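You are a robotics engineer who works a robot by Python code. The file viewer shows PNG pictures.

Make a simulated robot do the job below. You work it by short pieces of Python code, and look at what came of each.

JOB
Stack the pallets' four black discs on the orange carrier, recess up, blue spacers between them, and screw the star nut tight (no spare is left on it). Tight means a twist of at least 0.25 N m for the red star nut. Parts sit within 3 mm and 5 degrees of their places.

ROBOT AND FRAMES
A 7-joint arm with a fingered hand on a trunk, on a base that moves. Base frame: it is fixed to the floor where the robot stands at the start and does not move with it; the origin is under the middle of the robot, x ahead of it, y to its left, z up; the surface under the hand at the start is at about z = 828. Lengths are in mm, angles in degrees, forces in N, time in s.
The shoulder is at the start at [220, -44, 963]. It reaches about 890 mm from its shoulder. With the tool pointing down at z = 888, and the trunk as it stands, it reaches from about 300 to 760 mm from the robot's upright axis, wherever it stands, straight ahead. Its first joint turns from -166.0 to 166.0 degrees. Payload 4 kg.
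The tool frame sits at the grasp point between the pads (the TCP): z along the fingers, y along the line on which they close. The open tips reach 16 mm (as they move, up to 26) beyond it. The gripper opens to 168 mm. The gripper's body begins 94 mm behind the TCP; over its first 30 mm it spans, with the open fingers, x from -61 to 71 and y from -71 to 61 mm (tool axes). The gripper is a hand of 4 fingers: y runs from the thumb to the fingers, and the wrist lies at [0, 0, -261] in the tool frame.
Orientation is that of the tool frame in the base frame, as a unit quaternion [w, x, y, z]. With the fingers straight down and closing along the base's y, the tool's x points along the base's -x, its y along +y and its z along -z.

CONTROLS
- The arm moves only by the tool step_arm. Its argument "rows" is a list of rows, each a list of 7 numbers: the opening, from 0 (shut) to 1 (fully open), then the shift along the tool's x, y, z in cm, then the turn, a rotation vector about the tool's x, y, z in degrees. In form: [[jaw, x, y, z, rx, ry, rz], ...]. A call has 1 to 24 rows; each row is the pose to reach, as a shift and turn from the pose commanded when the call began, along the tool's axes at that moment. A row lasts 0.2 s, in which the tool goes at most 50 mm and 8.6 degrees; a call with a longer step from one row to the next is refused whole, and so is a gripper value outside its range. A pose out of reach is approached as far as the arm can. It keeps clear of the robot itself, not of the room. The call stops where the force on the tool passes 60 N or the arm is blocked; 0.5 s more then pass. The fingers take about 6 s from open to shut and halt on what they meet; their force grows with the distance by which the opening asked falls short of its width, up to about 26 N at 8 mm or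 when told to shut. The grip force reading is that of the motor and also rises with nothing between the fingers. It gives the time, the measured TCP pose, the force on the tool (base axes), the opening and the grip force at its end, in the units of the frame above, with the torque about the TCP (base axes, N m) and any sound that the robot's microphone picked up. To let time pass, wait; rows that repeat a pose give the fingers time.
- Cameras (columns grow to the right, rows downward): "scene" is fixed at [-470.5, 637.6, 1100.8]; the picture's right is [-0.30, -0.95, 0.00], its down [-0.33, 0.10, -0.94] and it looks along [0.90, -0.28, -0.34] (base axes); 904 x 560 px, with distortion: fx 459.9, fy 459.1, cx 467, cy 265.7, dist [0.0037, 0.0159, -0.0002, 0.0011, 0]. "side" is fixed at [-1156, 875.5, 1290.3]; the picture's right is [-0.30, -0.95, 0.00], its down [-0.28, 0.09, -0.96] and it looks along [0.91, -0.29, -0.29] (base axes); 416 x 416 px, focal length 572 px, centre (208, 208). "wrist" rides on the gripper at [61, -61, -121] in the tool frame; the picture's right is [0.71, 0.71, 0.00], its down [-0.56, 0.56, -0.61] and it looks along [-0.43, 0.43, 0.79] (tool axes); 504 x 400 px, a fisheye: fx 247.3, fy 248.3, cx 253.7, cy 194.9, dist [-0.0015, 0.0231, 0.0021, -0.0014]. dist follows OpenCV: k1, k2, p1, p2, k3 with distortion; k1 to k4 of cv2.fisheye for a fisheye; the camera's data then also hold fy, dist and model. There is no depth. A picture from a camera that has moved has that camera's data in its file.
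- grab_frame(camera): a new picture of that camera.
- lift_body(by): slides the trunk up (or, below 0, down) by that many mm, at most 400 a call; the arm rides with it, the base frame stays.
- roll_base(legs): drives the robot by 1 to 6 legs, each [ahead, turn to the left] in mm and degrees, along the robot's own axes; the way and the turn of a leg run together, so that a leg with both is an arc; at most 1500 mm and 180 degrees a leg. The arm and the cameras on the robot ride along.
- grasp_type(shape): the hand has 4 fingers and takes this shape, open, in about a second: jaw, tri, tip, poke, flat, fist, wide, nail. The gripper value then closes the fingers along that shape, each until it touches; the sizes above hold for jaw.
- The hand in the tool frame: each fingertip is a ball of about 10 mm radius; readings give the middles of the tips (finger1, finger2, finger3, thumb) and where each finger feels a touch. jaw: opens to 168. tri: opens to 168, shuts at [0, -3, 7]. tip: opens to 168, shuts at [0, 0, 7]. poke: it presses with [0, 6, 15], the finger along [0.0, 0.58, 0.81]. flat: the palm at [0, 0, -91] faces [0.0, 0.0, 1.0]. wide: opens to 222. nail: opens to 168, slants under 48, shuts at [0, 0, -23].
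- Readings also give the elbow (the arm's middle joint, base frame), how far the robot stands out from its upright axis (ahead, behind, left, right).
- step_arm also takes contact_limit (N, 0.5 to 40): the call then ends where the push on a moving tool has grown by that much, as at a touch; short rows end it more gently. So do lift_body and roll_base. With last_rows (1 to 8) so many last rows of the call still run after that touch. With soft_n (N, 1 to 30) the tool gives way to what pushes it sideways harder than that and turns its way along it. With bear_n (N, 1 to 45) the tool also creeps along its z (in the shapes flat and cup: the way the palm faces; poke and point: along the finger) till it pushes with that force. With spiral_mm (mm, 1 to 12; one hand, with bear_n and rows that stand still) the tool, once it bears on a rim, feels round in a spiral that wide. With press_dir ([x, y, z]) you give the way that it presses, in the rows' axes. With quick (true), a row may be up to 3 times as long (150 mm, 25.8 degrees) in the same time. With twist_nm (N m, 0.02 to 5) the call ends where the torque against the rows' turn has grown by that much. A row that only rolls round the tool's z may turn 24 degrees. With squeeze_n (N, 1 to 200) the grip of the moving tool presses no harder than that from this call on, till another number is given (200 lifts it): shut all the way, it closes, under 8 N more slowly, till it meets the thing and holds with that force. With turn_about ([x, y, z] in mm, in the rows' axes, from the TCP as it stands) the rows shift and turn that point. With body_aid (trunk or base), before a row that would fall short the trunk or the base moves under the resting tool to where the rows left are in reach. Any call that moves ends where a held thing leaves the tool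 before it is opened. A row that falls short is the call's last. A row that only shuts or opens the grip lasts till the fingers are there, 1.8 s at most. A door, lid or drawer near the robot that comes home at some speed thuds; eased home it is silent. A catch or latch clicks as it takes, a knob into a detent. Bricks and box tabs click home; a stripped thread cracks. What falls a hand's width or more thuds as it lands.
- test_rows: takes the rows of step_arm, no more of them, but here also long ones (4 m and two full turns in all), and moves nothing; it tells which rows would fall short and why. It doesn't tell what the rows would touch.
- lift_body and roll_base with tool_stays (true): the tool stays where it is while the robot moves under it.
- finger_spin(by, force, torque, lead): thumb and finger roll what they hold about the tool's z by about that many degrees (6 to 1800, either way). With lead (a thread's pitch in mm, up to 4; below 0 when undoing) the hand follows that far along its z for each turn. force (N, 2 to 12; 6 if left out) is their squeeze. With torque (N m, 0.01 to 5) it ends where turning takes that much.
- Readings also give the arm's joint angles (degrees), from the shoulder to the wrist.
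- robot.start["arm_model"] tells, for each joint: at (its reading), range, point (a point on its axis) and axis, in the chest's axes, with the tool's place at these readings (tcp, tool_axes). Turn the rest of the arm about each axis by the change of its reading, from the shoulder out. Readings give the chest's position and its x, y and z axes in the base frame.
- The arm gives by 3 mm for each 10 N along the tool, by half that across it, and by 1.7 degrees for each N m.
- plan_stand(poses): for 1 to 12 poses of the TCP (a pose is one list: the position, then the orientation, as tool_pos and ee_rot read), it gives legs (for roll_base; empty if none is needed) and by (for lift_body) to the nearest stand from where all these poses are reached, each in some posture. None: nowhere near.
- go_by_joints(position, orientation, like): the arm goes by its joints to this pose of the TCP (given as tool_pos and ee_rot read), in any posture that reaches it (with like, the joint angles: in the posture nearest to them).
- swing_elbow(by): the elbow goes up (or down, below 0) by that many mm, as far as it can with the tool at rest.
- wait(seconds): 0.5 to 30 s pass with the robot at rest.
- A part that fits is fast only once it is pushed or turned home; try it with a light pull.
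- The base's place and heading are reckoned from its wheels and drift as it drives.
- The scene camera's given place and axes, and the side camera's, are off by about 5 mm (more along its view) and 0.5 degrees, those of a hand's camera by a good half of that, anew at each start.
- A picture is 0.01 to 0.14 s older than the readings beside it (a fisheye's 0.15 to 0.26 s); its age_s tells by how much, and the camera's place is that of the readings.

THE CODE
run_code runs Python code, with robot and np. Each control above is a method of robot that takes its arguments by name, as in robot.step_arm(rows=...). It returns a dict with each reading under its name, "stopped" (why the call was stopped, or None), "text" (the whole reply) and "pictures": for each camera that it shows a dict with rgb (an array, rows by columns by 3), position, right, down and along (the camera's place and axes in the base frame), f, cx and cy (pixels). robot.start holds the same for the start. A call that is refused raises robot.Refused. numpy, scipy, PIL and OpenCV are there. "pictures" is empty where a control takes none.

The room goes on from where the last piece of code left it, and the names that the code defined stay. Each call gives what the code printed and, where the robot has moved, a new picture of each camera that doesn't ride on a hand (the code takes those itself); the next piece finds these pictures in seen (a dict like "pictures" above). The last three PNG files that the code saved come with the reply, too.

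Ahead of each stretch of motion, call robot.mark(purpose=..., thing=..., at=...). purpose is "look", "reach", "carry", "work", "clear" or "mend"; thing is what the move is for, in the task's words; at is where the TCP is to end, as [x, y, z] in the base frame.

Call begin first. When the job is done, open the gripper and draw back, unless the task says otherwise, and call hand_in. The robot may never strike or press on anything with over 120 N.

Request:
begin()

```text
The code runs in /workdir/runs/start0.
t: 0.0
tool_pos: [469.6, 122.3, 1128.6]
ee_rot: [0.0, 0.0, 1.0, 0.0]
force: [-0.4, 0.3, 0.0]
moment: [-0.04, -0.02, -0.03]
finger_gap: 168.1
grasp_force: 0.2
shape: jaw
fingertips: [[93.7, -0.2, 6.8], [0.2, 93.0, 7.1], [-93.1, 0.9, 6.8], [-0.4, -93.1, 7.1]]
joint angles: [15.3, -49.0, -2.6, 83.3, -0.1, 99.3, -56.3]
elbow: [243.0, -31.5, 1305.3]
trunk travel left (down, up): [-527.0, 63.0]
robot x, y, heading: [1.4, -1.6, -0.1]
stands out: [575.0, 255.0, 267.0, 267.0]
chest position: [0.2, 0.1, 1042.8]
chest axes: [[1.0, 0.0, 0.0], [0.0, 1.0, -0.0001], [0.0, 0.0001, 1.0]]
at 0 s; pictures: scene, side
```

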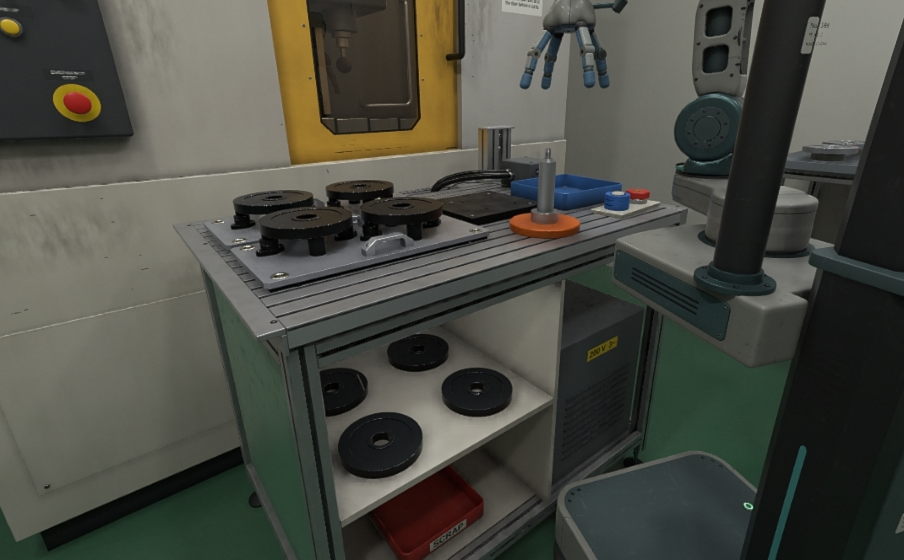

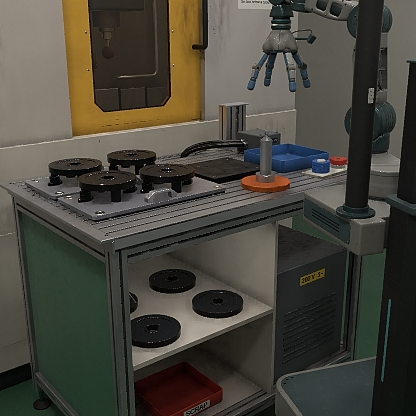

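```python
from PIL import Image
import cv2
print(robot.start.keys())
print(robot.start['arm_model'])
P={}
for c in ['scene','side','wrist']:
    r=robot.grab_frame(camera=c)
    P[c]=r['pictures'][c]
    print({k:v for k,v in P[c].items() if k!='rgb'})
print(r['text'])
def crop(p,box,s,name):
    im=Image.fromarray(p['rgb']).crop(box)
    im=im.resize((int(im.width*s),int(im.height*s)),Image.BICUBIC); im.save(name)
crop(P['scene'],(190,150,500,310),5,'a.png')
crop(P['scene'],(470,120,700,260),6,'b.png')
crop(P['wrist'],(0,0,504,400),3,'c.png')
```

```text
dict_keys(['stopped', 'text', 't', 'tool_pos', 'ee_rot', 'force', 'moment', 'finger_gap', 'grasp_force', 'shape', 'fingertips', 'joint angles', 'elbow', 'trunk travel left (down, up)', 'robot x, y, heading', 'stands out', 'chest position', 'chest axes', 'pictures', 'arm_model'])
{'at': [15.35, -48.95, -2.63, 83.3, -0.06, 99.34, -56.34], 'range': [[-164.0, 164.0], [-135.0, 135.0], [-84.0, 118.0], [2.0, 147.0], [-84.0, 84.0], [-115.0, 115.0], [-172.0, 172.0]], 'point': [[60.0, -0.1, -159.7], [220.1, -44.0, -79.7], [220.1, -44.0, 0.1], [239.9, -30.8, 263.7], [408.9, 81.5, 333.5], [470.4, 122.4, 345.7], [470.4, 122.4, 275.7]], 'axis': [[0.0, 0.0001, -1.0], [0.0, 0.0001, -1.0], [-0.5535, 0.8329, 0.0], [-0.5535, 0.8329, 0.0], [0.1351, 0.0898, -0.9867], [-0.5543, 0.8323, -0.0001], [0.0001, -0.0001, -1.0]], 'slides': [False, False, False, False, False, False, False], 'tcp': [470.4, 122.4, 84.9], 'tool_axes': [[-1.0, -0.0001, -0.0001], [-0.0001, 1.0, -0.0001], [0.0001, -0.0001, -1.0]]}
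{'position': array([-470.5,  637.6, 1100.8]), 'right': array([-0.2987, -0.9544,  0.    ]), 'down': array([-0.3272,  0.1024, -0.9394]), 'along': array([ 0.8965, -0.2806, -0.3429]), 'f': 459.9, 'cx': 467.0, 'cy': 265.7, 'fy': 459.1, 'dist': array([ 0.0037,  0.0159, -0.0002,  0.0011,  0.    ]), 'model': 'radial', 'age_s': 0.053}
{'position': array([-1156. ,   875.5,  1290.3]), 'right': array([-0.3041, -0.9526,  0.    ]), 'down': array([-0.2805,  0.0896, -0.9557]), 'along': array([ 0.9104, -0.2906, -0.2945]), 'f': 571.5, 'cx': 208.0, 'cy': 208.0, 'age_s': 0.051}
{'position': array([ 407.5,   62.4, 1247.8]), 'right': array([-7.077e-01,  7.065e-01,  6.000e-04]), 'down': array([0.5576, 0.5579, 0.6146]), 'along': array([ 0.4339,  0.4352, -0.7889]), 'f': 247.3, 'cx': 253.7, 'cy': 194.9, 'fy': 248.3, 'dist': array([-0.0015,  0.0231,  0.0021, -0.0014]), 'model': 'fisheye', 'age_s': 0.2}
taken
at 0 s; pictures: a.png, b.png, c.png
```

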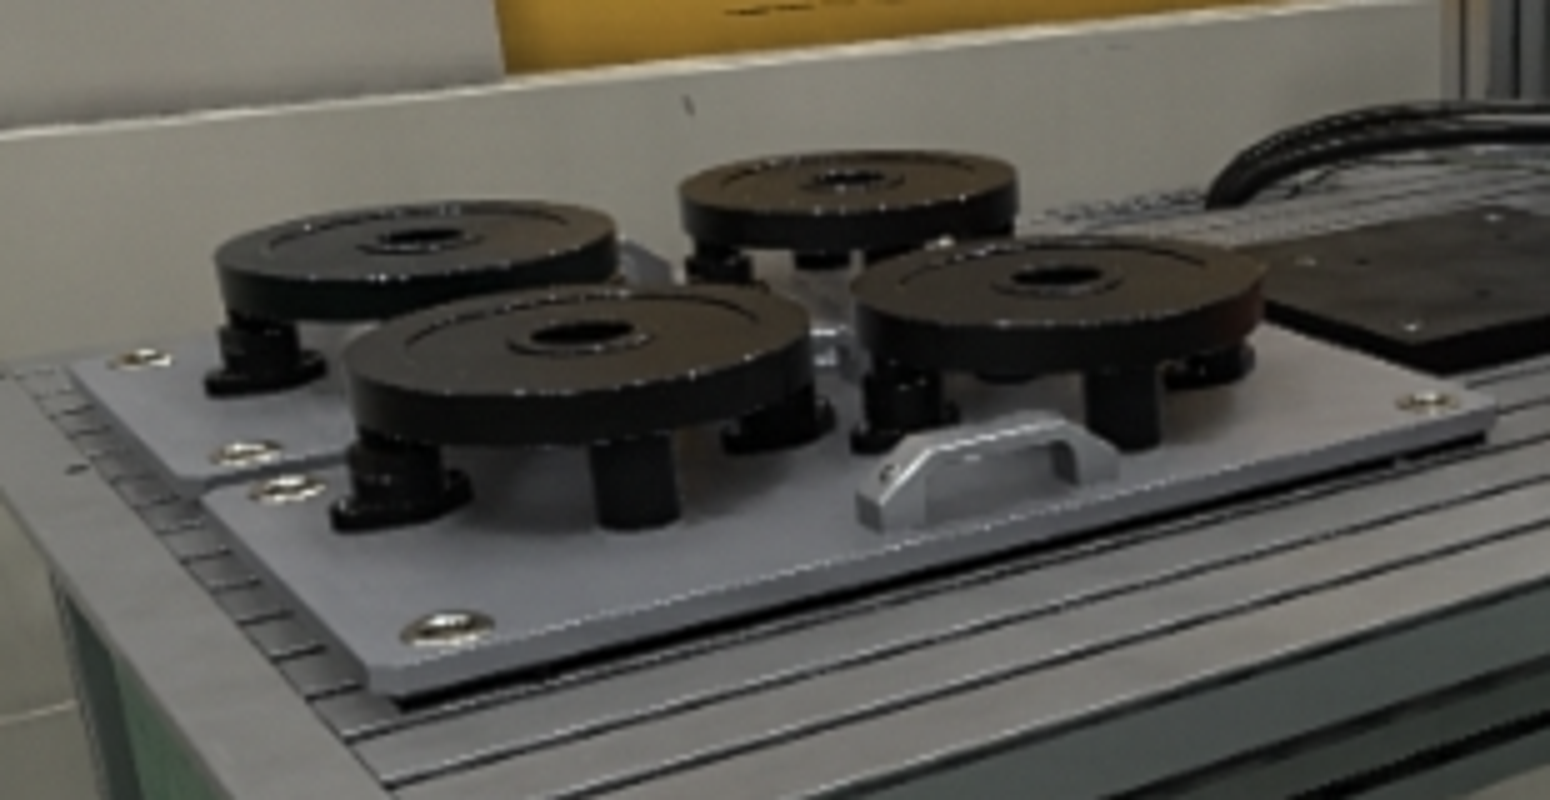

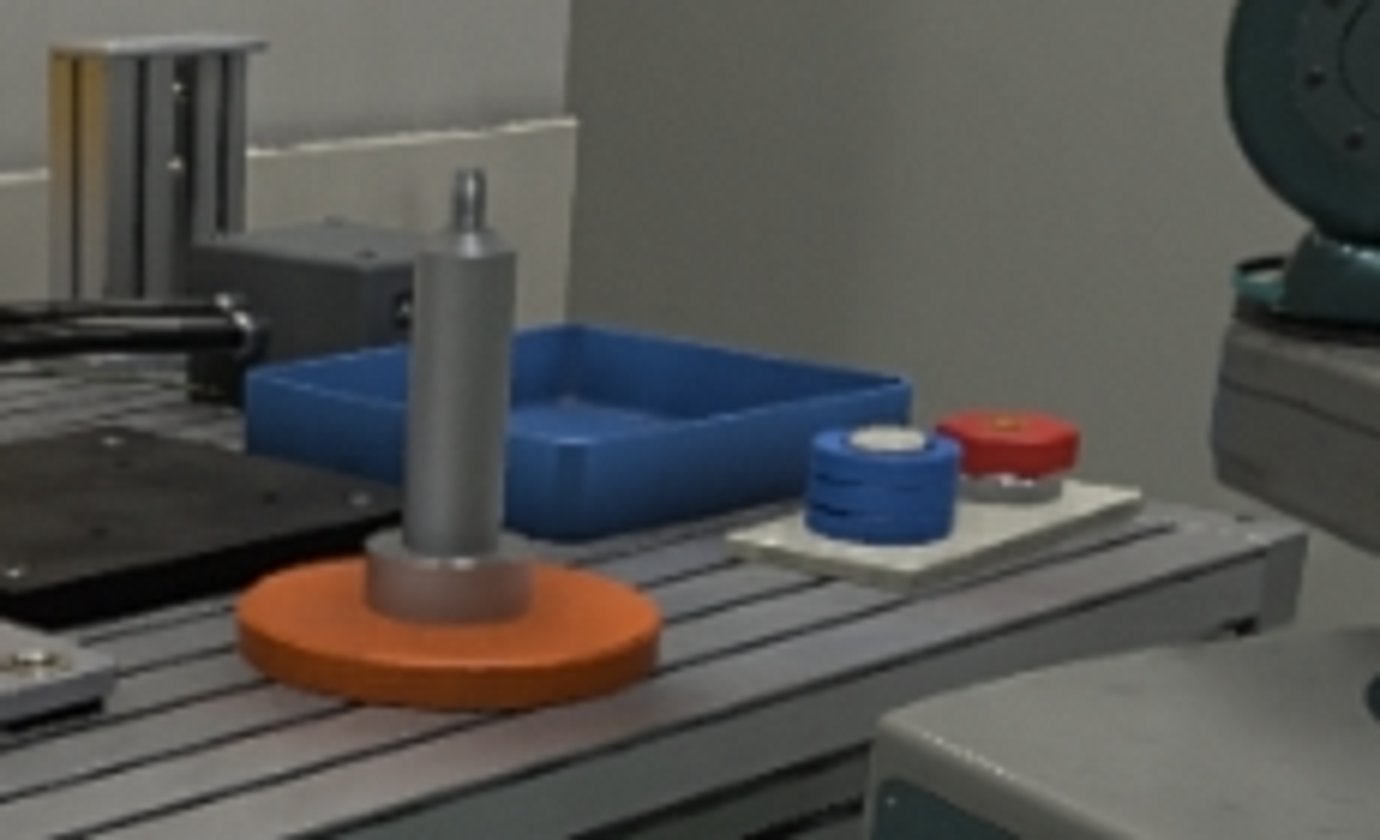

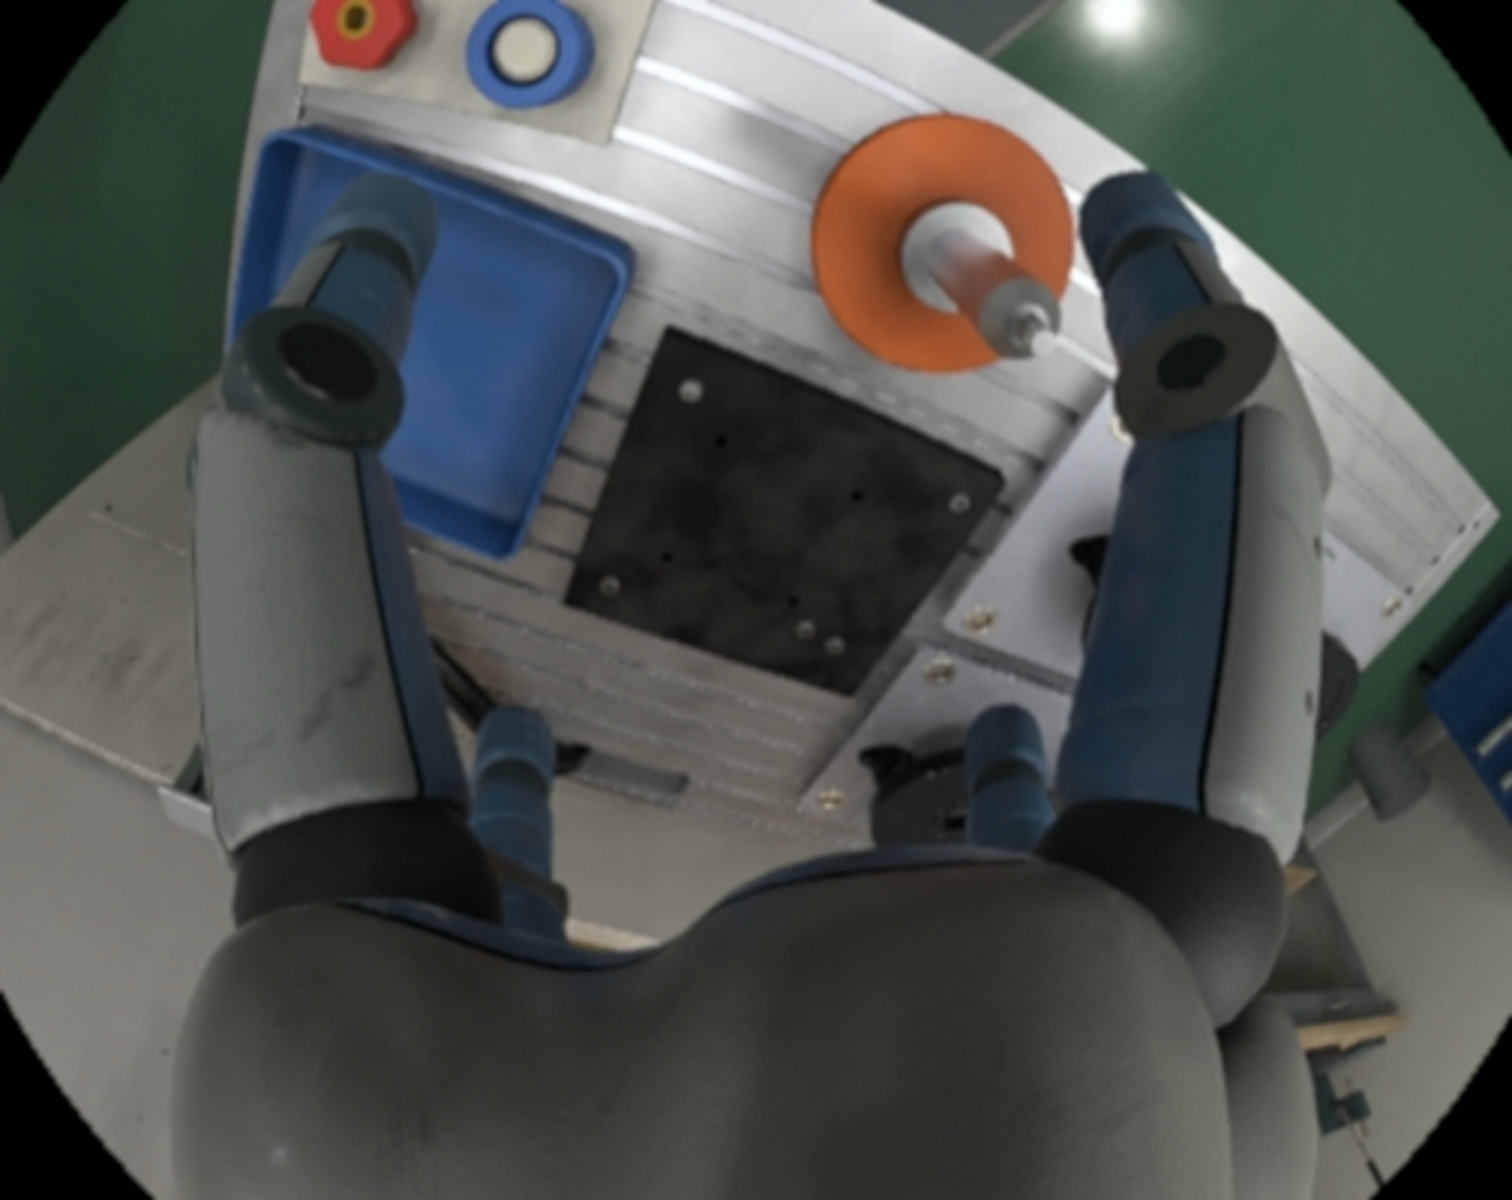

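```python
from scipy.spatial.transform import Rotation as Rot
from scipy.optimize import least_squares
np.set_printoptions(precision=2,suppress=True,linewidth=160)
def Kof(p): return np.array([[p['f'],0,p['cx']],[0,p.get('fy',p['f']),p['cy']],[0,0,1.]])
def Rof(p): return np.array([p['right'],p['down'],p['along']],float)
def proj(p,X):
    X=np.atleast_2d(np.array(X,float)); Xc=(X-p['position'])@Rof(p).T
    if p.get('model')=='fisheye':
        r=np.hypot(Xc[:,0],Xc[:,1]); th=np.arctan2(r,Xc[:,2]); k=p['dist']
        td=th*(1+k[0]*th**2+k[1]*th**4+k[2]*th**6+k[3]*th**8)
        s=td/np.maximum(r,1e-9)
        return np.c_[p['f']*Xc[:,0]*s+p['cx'],p['fy']*Xc[:,1]*s+p['cy']]
    d=np.array(p.get('dist',np.zeros(5)),float)
    return cv2.projectPoints(Xc.reshape(-1,1,3),np.zeros(3),np.zeros(3),Kof(p),d)[0].reshape(-1,2)
def ray(p,uv):
    uv=np.atleast_2d(np.array(uv,float))
    if p.get('model')=='fisheye':
        x=(uv[:,0]-p['cx'])/p['f']; y=(uv[:,1]-p['cy'])/p['fy']; td=np.hypot(x,y); th=td.copy(); k=p['dist']
        for i in range(30): th=td/(1+k[0]*th**2+k[1]*th**4+k[2]*th**6+k[3]*th**8)
        s=np.sin(th)/np.maximum(td,1e-9); v=np.c_[x*s,y*s,np.cos(th)]
    else:
        d=np.array(p.get('dist',np.zeros(5)),float)
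        n=cv2.undistortPoints(uv.reshape(-1,1,2),Kof(p),d).reshape(-1,2); v=np.c_[n,np.ones(len(n))]
        v/=np.linalg.norm(v,axis=1)[:,None]
    return v@Rof(p)
def onz(p,uv,z):
    d=ray(p,uv); t=(z-p['position'][2])/d[:,2]; return (p['position']+d*t[:,None]).squeeze()
def tri(obs):
    A=np.zeros((3,3));b=np.zeros(3);L=[]
    for p,uv in obs:
        d=ray(p,uv)[0];M=np.eye(3)-np.outer(d,d);A+=M;b+=M@p['position'];L.append((M,p['position']))
    X=np.linalg.solve(A,b); return X,[round(float(np.linalg.norm(M@(X-o))),1) for M,o in L]
def cp(box,s,u,v): return (box[0]+(u+.5)/s-.5, box[1]+(v+.5)/s-.5)
S,W0,SD=P['scene'],P['wrist'],P['side']
a=lambda u,v:cp((190,150),5,u,v); b=lambda u,v:cp((470,120),6,u,v); c=lambda u,v:cp((0,0),3,u,v)
print('stud top',tri([(S,b(470,170)),(W0,c(1043,343))]))
print('spacer peg top',tri([(S,b(888,438)),(W0,c(524,50))]))
print('nut top',tri([(S,b(1010,422)),(W0,c(355,17))]))
print('carrier top',tri([(S,b(449,612)),(W0,c(943,243))]))
print('plate screw',tri([(S,b(362,498)),(W0,c(691,391))]))
print('plate screw2',tri([(S,b(12,571)),(W0,c(960,502))]))
print('plate screw3',tri([(S,b(113,441)),(W0,c(610,585))]))
print('pallet bush',tri([(S,a(1428,401)),(W0,c(1125,428))]))
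for z in (880,890,900):
    print(z,[onz(S,a(*q),z) for q in [(583,332),(1058,275),(424,238),(850,178)]])
crop(SD,(0,130,240,240),6,'a.png'); crop(SD,(220,120,370,210),9,'b.png')
```

```text
stud top (array([ 394.86,  192.59, 1004.45]), [2.4, 2.4])
spacer peg top (array([465.25, -32.38, 887.9 ]), [0.4, 0.4])
nut top (array([ 503.32, -117.45,  882.48]), [0.3, 0.3])
carrier top (array([395.41, 189.14, 850.21]), [3.3, 3.3])
plate screw (array([553.63, 152.43, 856.8 ]), [1.7, 1.7])
plate screw2 (array([489.2 , 324.39, 852.87]), [2.4, 2.4])
plate screw3 (array([698.23, 208.15, 855.71]), [3.1, 3.1])
pallet bush (array([374.32, 355.08, 851.85]), [1.0, 1.0])
880 [array([478.09, 676.17, 880.  ]), array([525.5 , 477.86, 880.  ]), array([694.64, 750.63, 880.  ]), array([797.89, 543.95, 880.  ])]
890 [array([435.13, 674.42, 890.  ]), array([480.39, 485.09, 890.  ]), array([641.87, 745.51, 890.  ]), array([740.44, 548.19, 890.  ])]
900 [array([392.17, 672.67, 900.  ]), array([435.28, 492.33, 900.  ]), array([589.1 , 740.39, 900.  ]), array([683.  , 552.43, 900.  ])]
at 0 s; pictures: a.png, b.png
```

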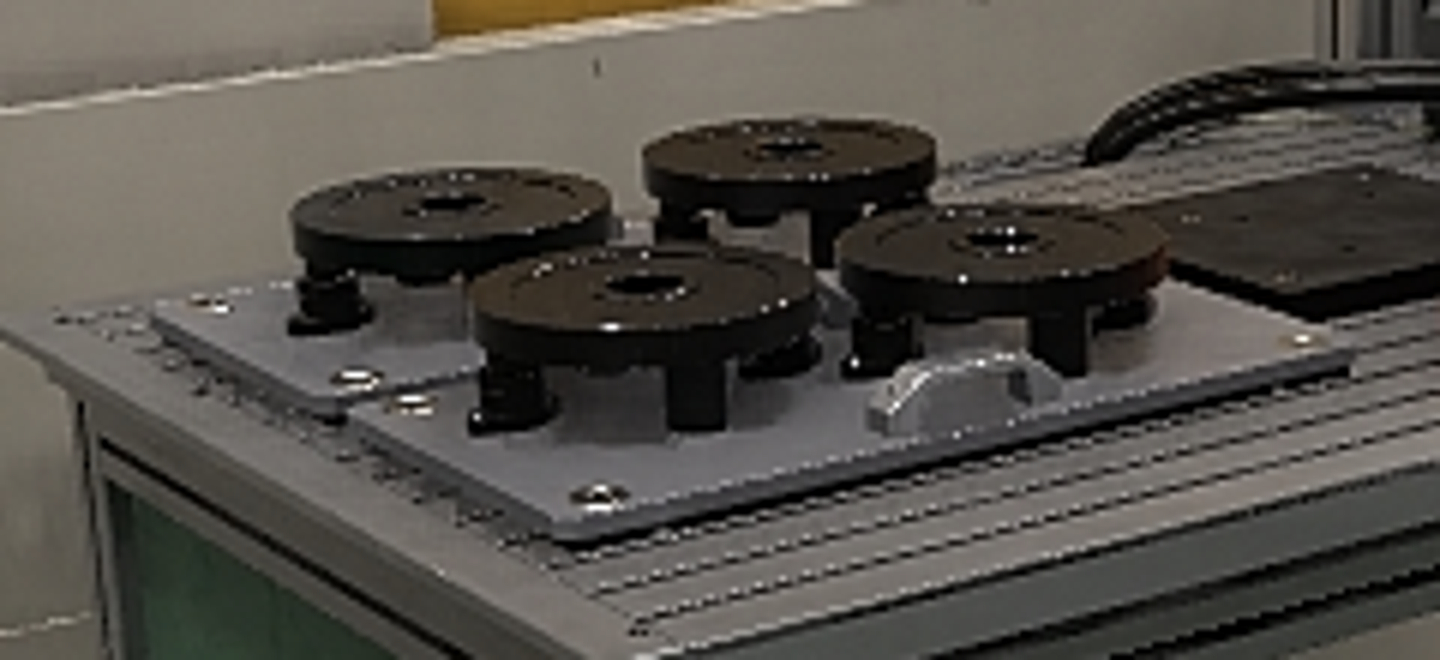

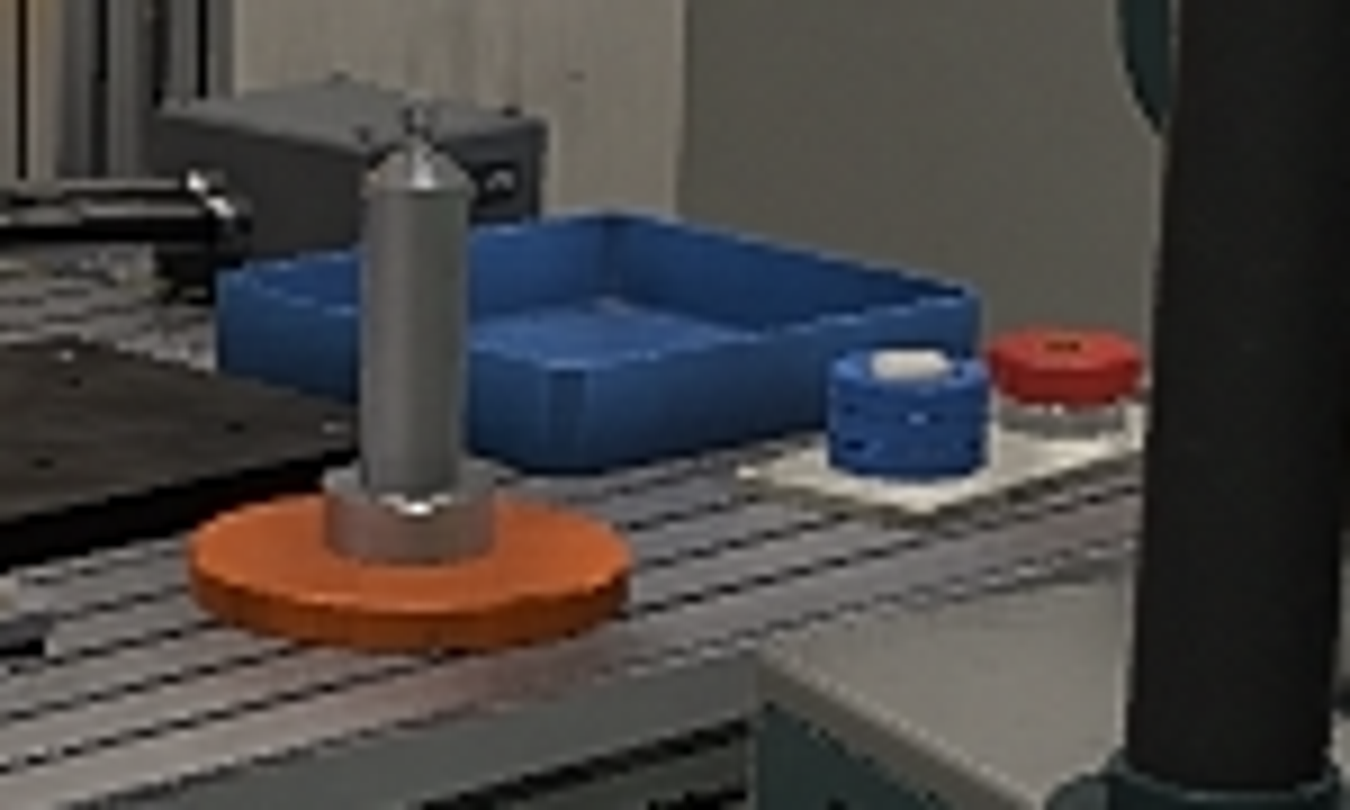

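```python
sa=lambda u,v:cp((0,130),6,u,v); sb=lambda u,v:cp((220,120),9,u,v)
print('disc4',tri([(S,a(850,178)),(W0,c(968,820))]))
for q,r_ in zip([(583,332),(1058,275),(424,238),(850,178)],[(645,285),(1003,238),(452,203),(791,147)]):
    print(tri([(S,a(*q)),(SD,sa(*r_))]))
print('table front edge wrist',onz(W0,[c(880,0),c(1000,62),c(1100,125),c(1300,290),c(1498,515)],828))
print('table front edge scene',onz(S,[(257,336),(288,329),(450,280),(600,236),(687,209)],828))
print('table front edge scene',onz(S,[(257,336),(288,329),(450,280),(600,236),(687,209)],835))
crop(S,(520,160,904,560),3.5,'a.png'); crop(SD,(200,130,416,416),4.5,'b.png')
q=[0,0,1,0]
for ps in ([[612,743,888]],[[708,550,888]],[[612,743,888],[708,550,888],[395,190,880],[465,-32,890]],[[410,673,888],[455,489,888],[395,190,880],[465,-32,890]]):
    r=robot.plan_stand(poses=[p+q for p in ps]); print(r['text'])
```

```text
disc4 (array([651.11, 553.93, 904.22]), [1.6, 1.6])
(array([406.51, 672.81, 899.77]), [3.1, 3.1])
(array([479.48, 484.45, 892.81]), [2.7, 2.7])
(array([616.63, 742.28, 898.19]), [3.4, 3.4])
(array([707.92, 549.63, 898.18]), [2.7, 2.7])
table front edge wrist [[327.73  68.43 828.  ]
 [300.55 134.65 828.  ]
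 [275.71 197.61 828.  ]
 [211.35 370.9  828.  ]
 [ 77.52 733.17 828.  ]]
table front edge scene [[  80.37  733.36  828.  ]
 [  88.27  698.29  828.  ]
 [ 187.27  460.12  828.  ]
 [ 333.15   93.55  828.  ]
 [ 483.04 -260.47  828.  ]]
table front edge scene [[  66.23  730.9   835.  ]
 [  73.94  696.73  835.  ]
 [ 170.39  464.67  835.  ]
 [ 312.53  107.51  835.  ]
 [ 458.58 -237.42  835.  ]]
legs: [[0.0, 85.9], [1052.7, 0.0], [0.0, -85.9]]
by: 0.0
legs: [[0.0, 75.1], [1164.3, 0.0], [0.0, -135.1]]
by: 0.0
legs: None
by: None
legs: [[0.0, -76.0], [-309.2, 0.0], [0.0, 91.0]]
by: 0.0
at 0 s; pictures: scene, side, a.png, b.png
```

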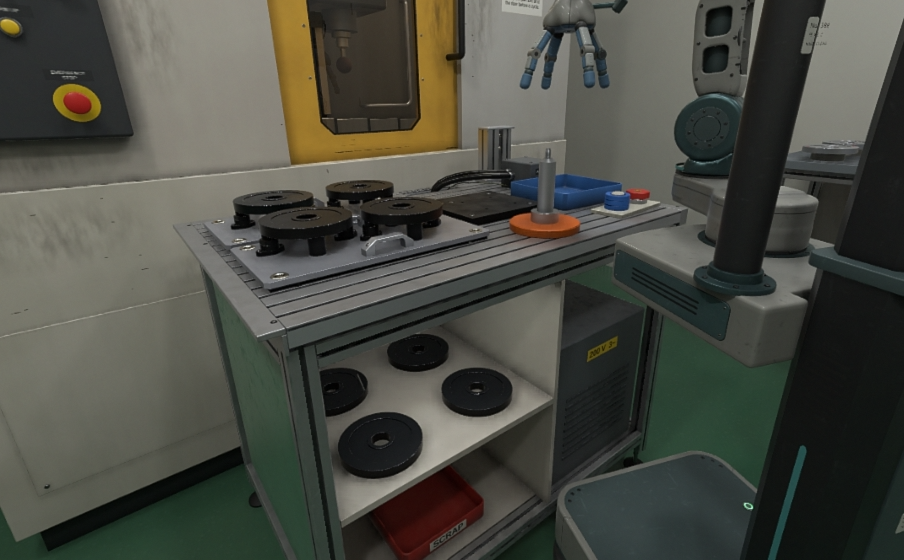

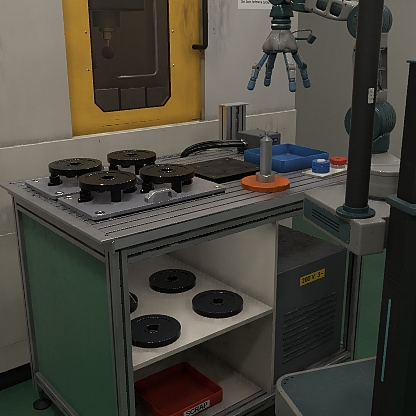

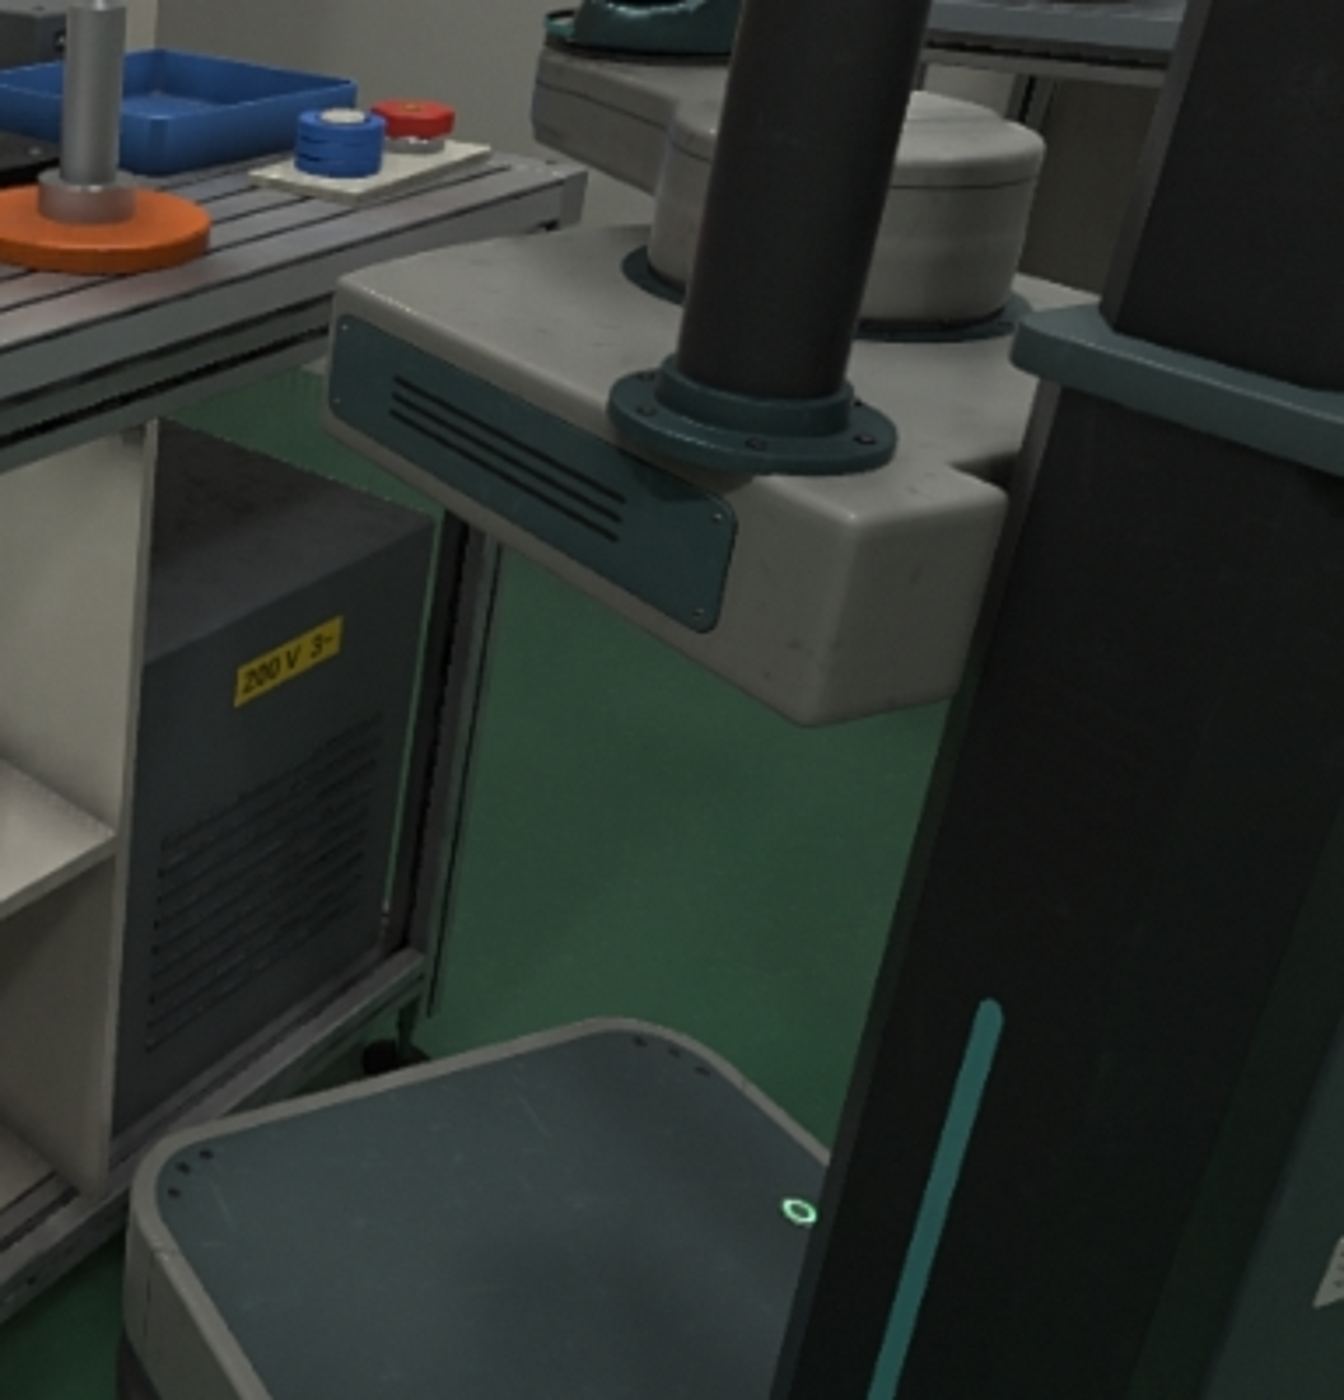

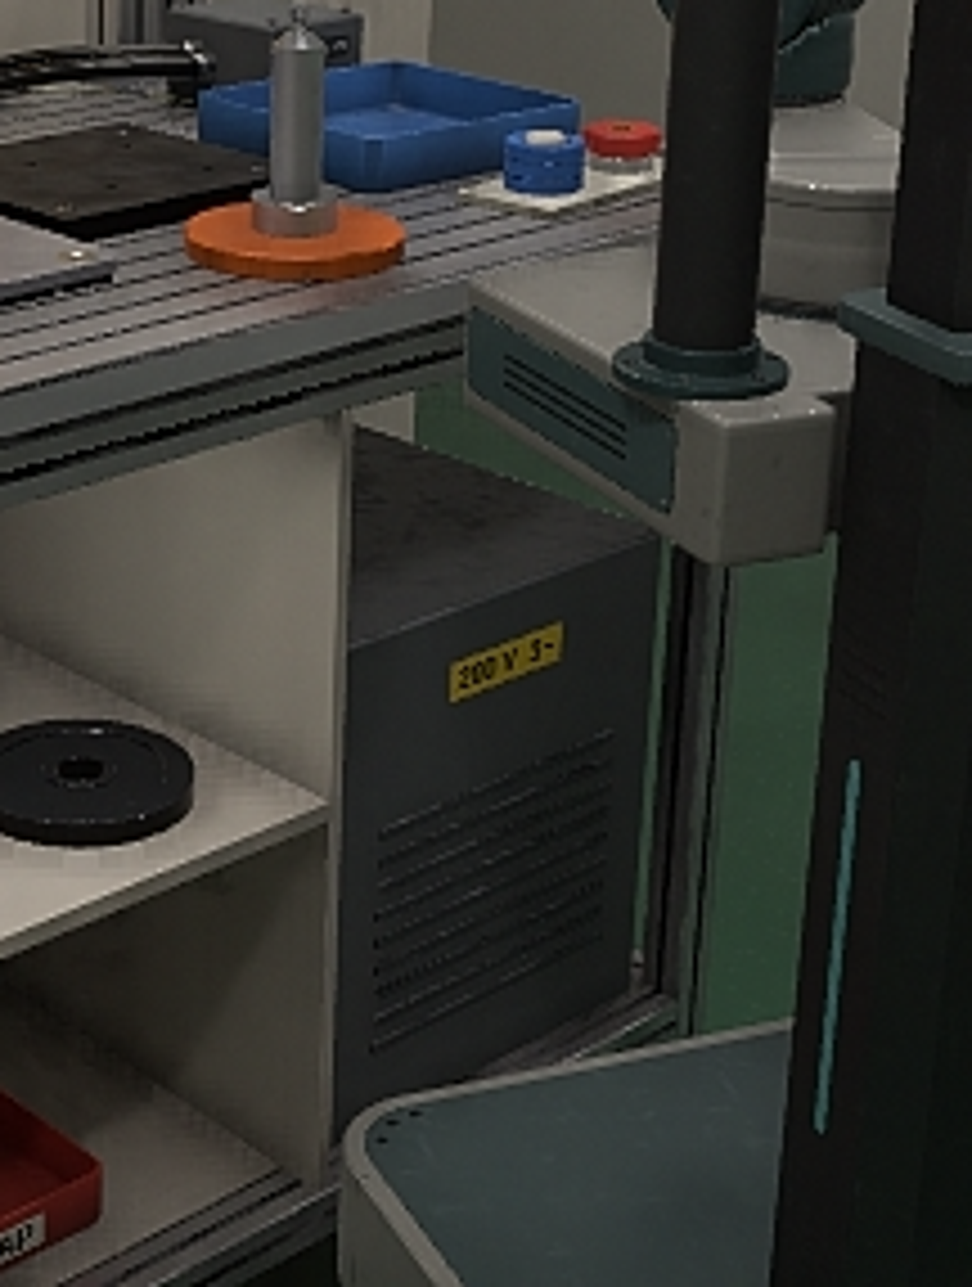

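```python
e=lambda u,v:cp((520,160),3.5,u,v); f_=lambda u,v:cp((200,130),4.5,u,v)
print('FL hole',tri([(S,e(182,1166)),(SD,f_(384,1124))]))
for z in (250,300,350,400):
    print(z,onz(S,[e(182,1166),e(675,1052),e(400,1075),e(135,1190),e(160,1140),e(610,1018),e(798,1211),e(240,1400),e(830,1155)],z)[:,:2].round().tolist())
print('platform FL',tri([(S,e(338,285)),(SD,f_(470,280))]),'RL',tri([(S,e(850,518)),(SD,f_(724,422))]),'RL low',tri([(S,e(805,725)),(SD,f_(718,564))]))
crop(S,(480,400,800,560),4,'a.png')
print('caster',onz(S,[e(385,1075),(254,507)],0))
n_=np.array([0.937,0.349]);t_=np.array([-0.349,0.937])
print(onz(S,[e(385,1075),(254,507)],0)[:,:2]@np.array([n_,t_]).T)
for ps in ([[568,738,888],[651,554,888],[395,190,880],[465,-32,890]],[[568,738,888],[651,554,888],[395,190,880]],[[651,554,888],[395,190,880]],[[568,738,888],[395,190,880]]):
    r=robot.plan_stand(poses=[p+q for p in ps]); print(r['text'])
crop(W0,(250,170,480,320),6,'b.png')
```

```text
FL hole (array([209.07, 188.77, 280.34]), [5.0, 5.0])
250 [[234.0, 167.0], [221.0, -219.0], [259.0, -19.0], [226.0, 205.0], [257.0, 170.0], [262.0, -200.0], [91.0, -187.0], [81.0, 217.0], [119.0, -244.0]]
300 [[192.0, 194.0], [180.0, -168.0], [216.0, 20.0], [185.0, 231.0], [214.0, 197.0], [219.0, -150.0], [58.0, -139.0], [49.0, 242.0], [84.0, -193.0]]
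350 [[151.0, 222.0], [140.0, -118.0], [173.0, 59.0], [144.0, 256.0], [172.0, 225.0], [176.0, -101.0], [25.0, -90.0], [16.0, 267.0], [50.0, -141.0]]
400 [[110.0, 250.0], [99.0, -68.0], [130.0, 97.0], [103.0, 281.0], [129.0, 252.0], [133.0, -52.0], [-8.0, -42.0], [-16.0, 291.0], [15.0, -89.0]]
platform FL (array([112.52, 212.82, 895.59]), [3.4, 3.4]) RL (array([-137.38,  203.49,  891.57]), [1.8, 1.8]) RL low (array([-136.86,  200.24,  817.56]), [1.8, 1.8])
caster [[ 477.42 -198.49    0.  ]
 [ 667.95  919.35    0.  ]]
[[ 378.07 -352.6 ]
 [ 946.72  628.32]]
legs: None
by: None
legs: None
by: None
legs: [[0.0, -76.0], [-309.2, 0.0], [0.0, 91.0]]
by: 0.0
legs: [[0.0, -74.1], [-546.0, 0.0], [0.0, 89.1]]
by: 0.0
at 0 s; pictures: scene, side, a.png, b.png
```

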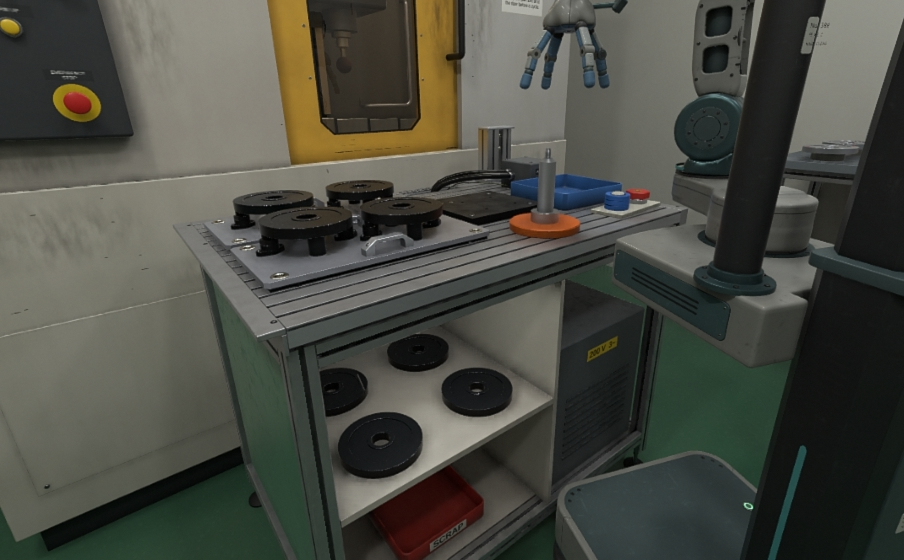

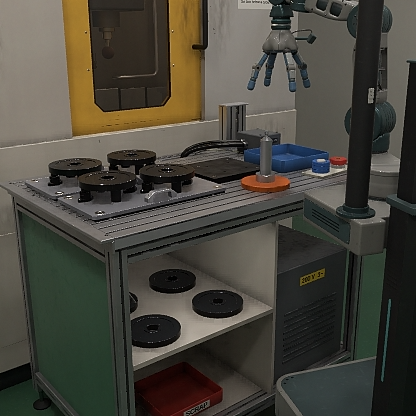

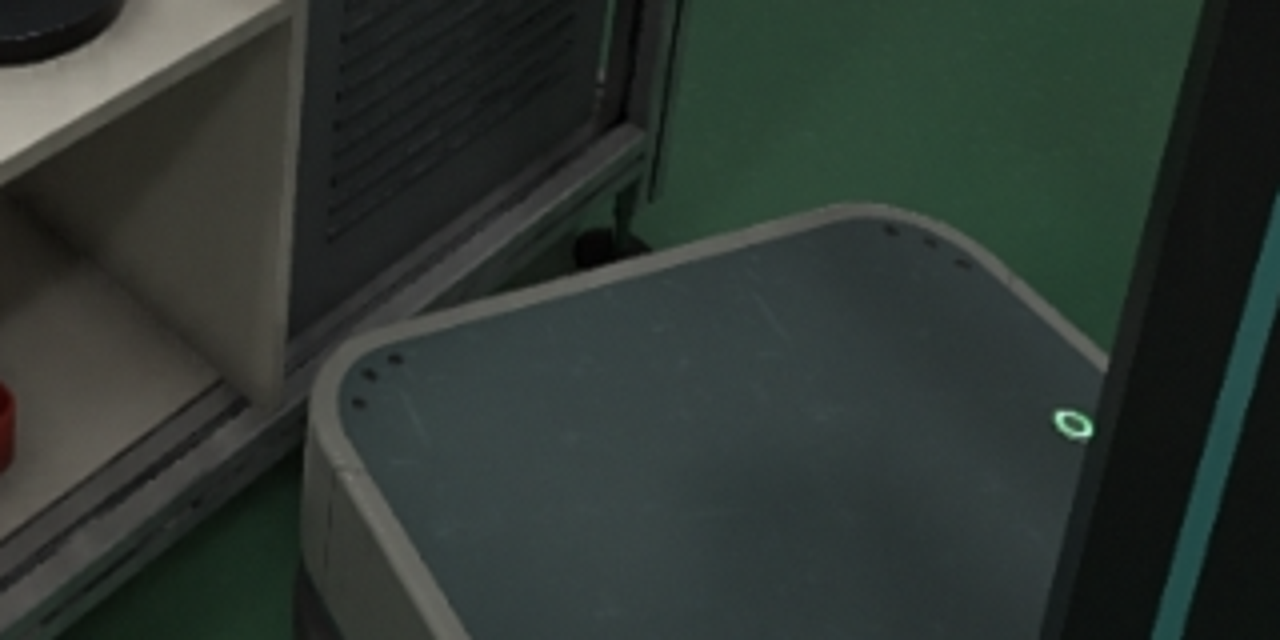

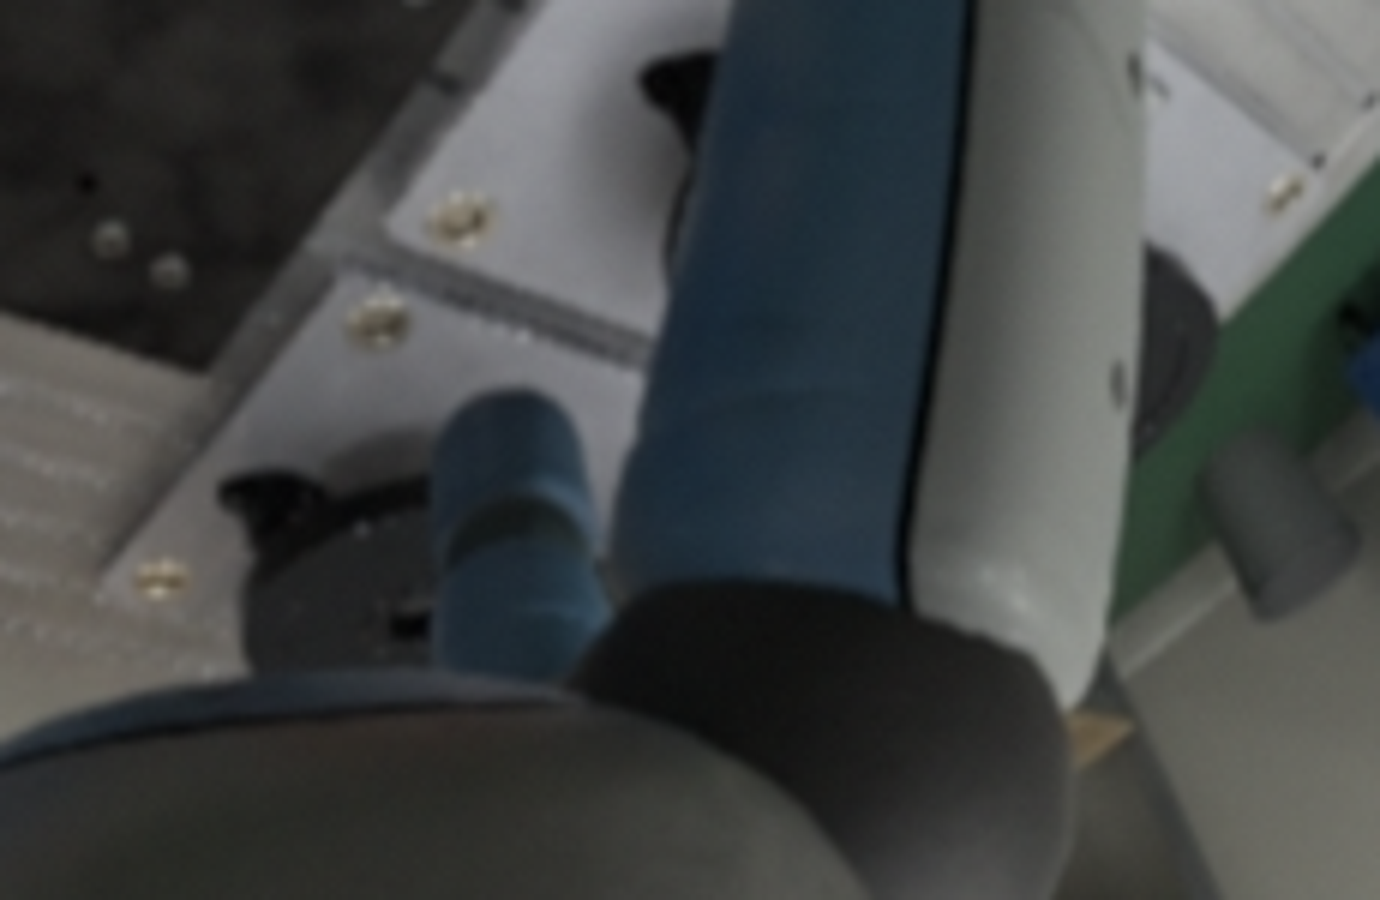

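```python
crop(S,(500,20,640,100),10,'a.png'); crop(SD,(230,30,330,110),10,'b.png'); crop(W0,(250,20,400,160),8,'c.png')
st=robot.start
Rt=Rot.from_quat(np.roll(st['ee_rot'],-1)).as_matrix()
tips=np.array(st['tool_pos'])+np.array(st['fingertips'])@Rt.T
print((proj(S,tips)-[500,20]+.5)*10); print((proj(SD,tips)-[230,30]+.5)*10); print((proj(W0,tips)+.5)*3)
print(st['ee_rot'],st['tool_pos'], (W0['position']-st['tool_pos'])@Rt, Rof(W0)@Rt)
```

```text
[[ 906.32  667.48]
 [ 266.27  677.56]
 [ 465.77  686.74]
 [1048.93  681.12]]
[[650.35 629.88]
 [231.96 610.49]
 [389.83 573.79]
 [788.11 592.42]]
[[1125.43  237.23]
 [ 997.29  741.21]
 [ 518.63  743.59]
 [ 385.15  243.39]]
[0.0, 0.0, 1.0, 0.0] [469.6, 122.3, 1128.6] [  62.1  -59.9 -119.2] [[ 0.71  0.71 -0.  ]
 [-0.56  0.56 -0.61]
 [-0.43  0.44  0.79]]
at 0 s; pictures: a.png, b.png, c.png
```

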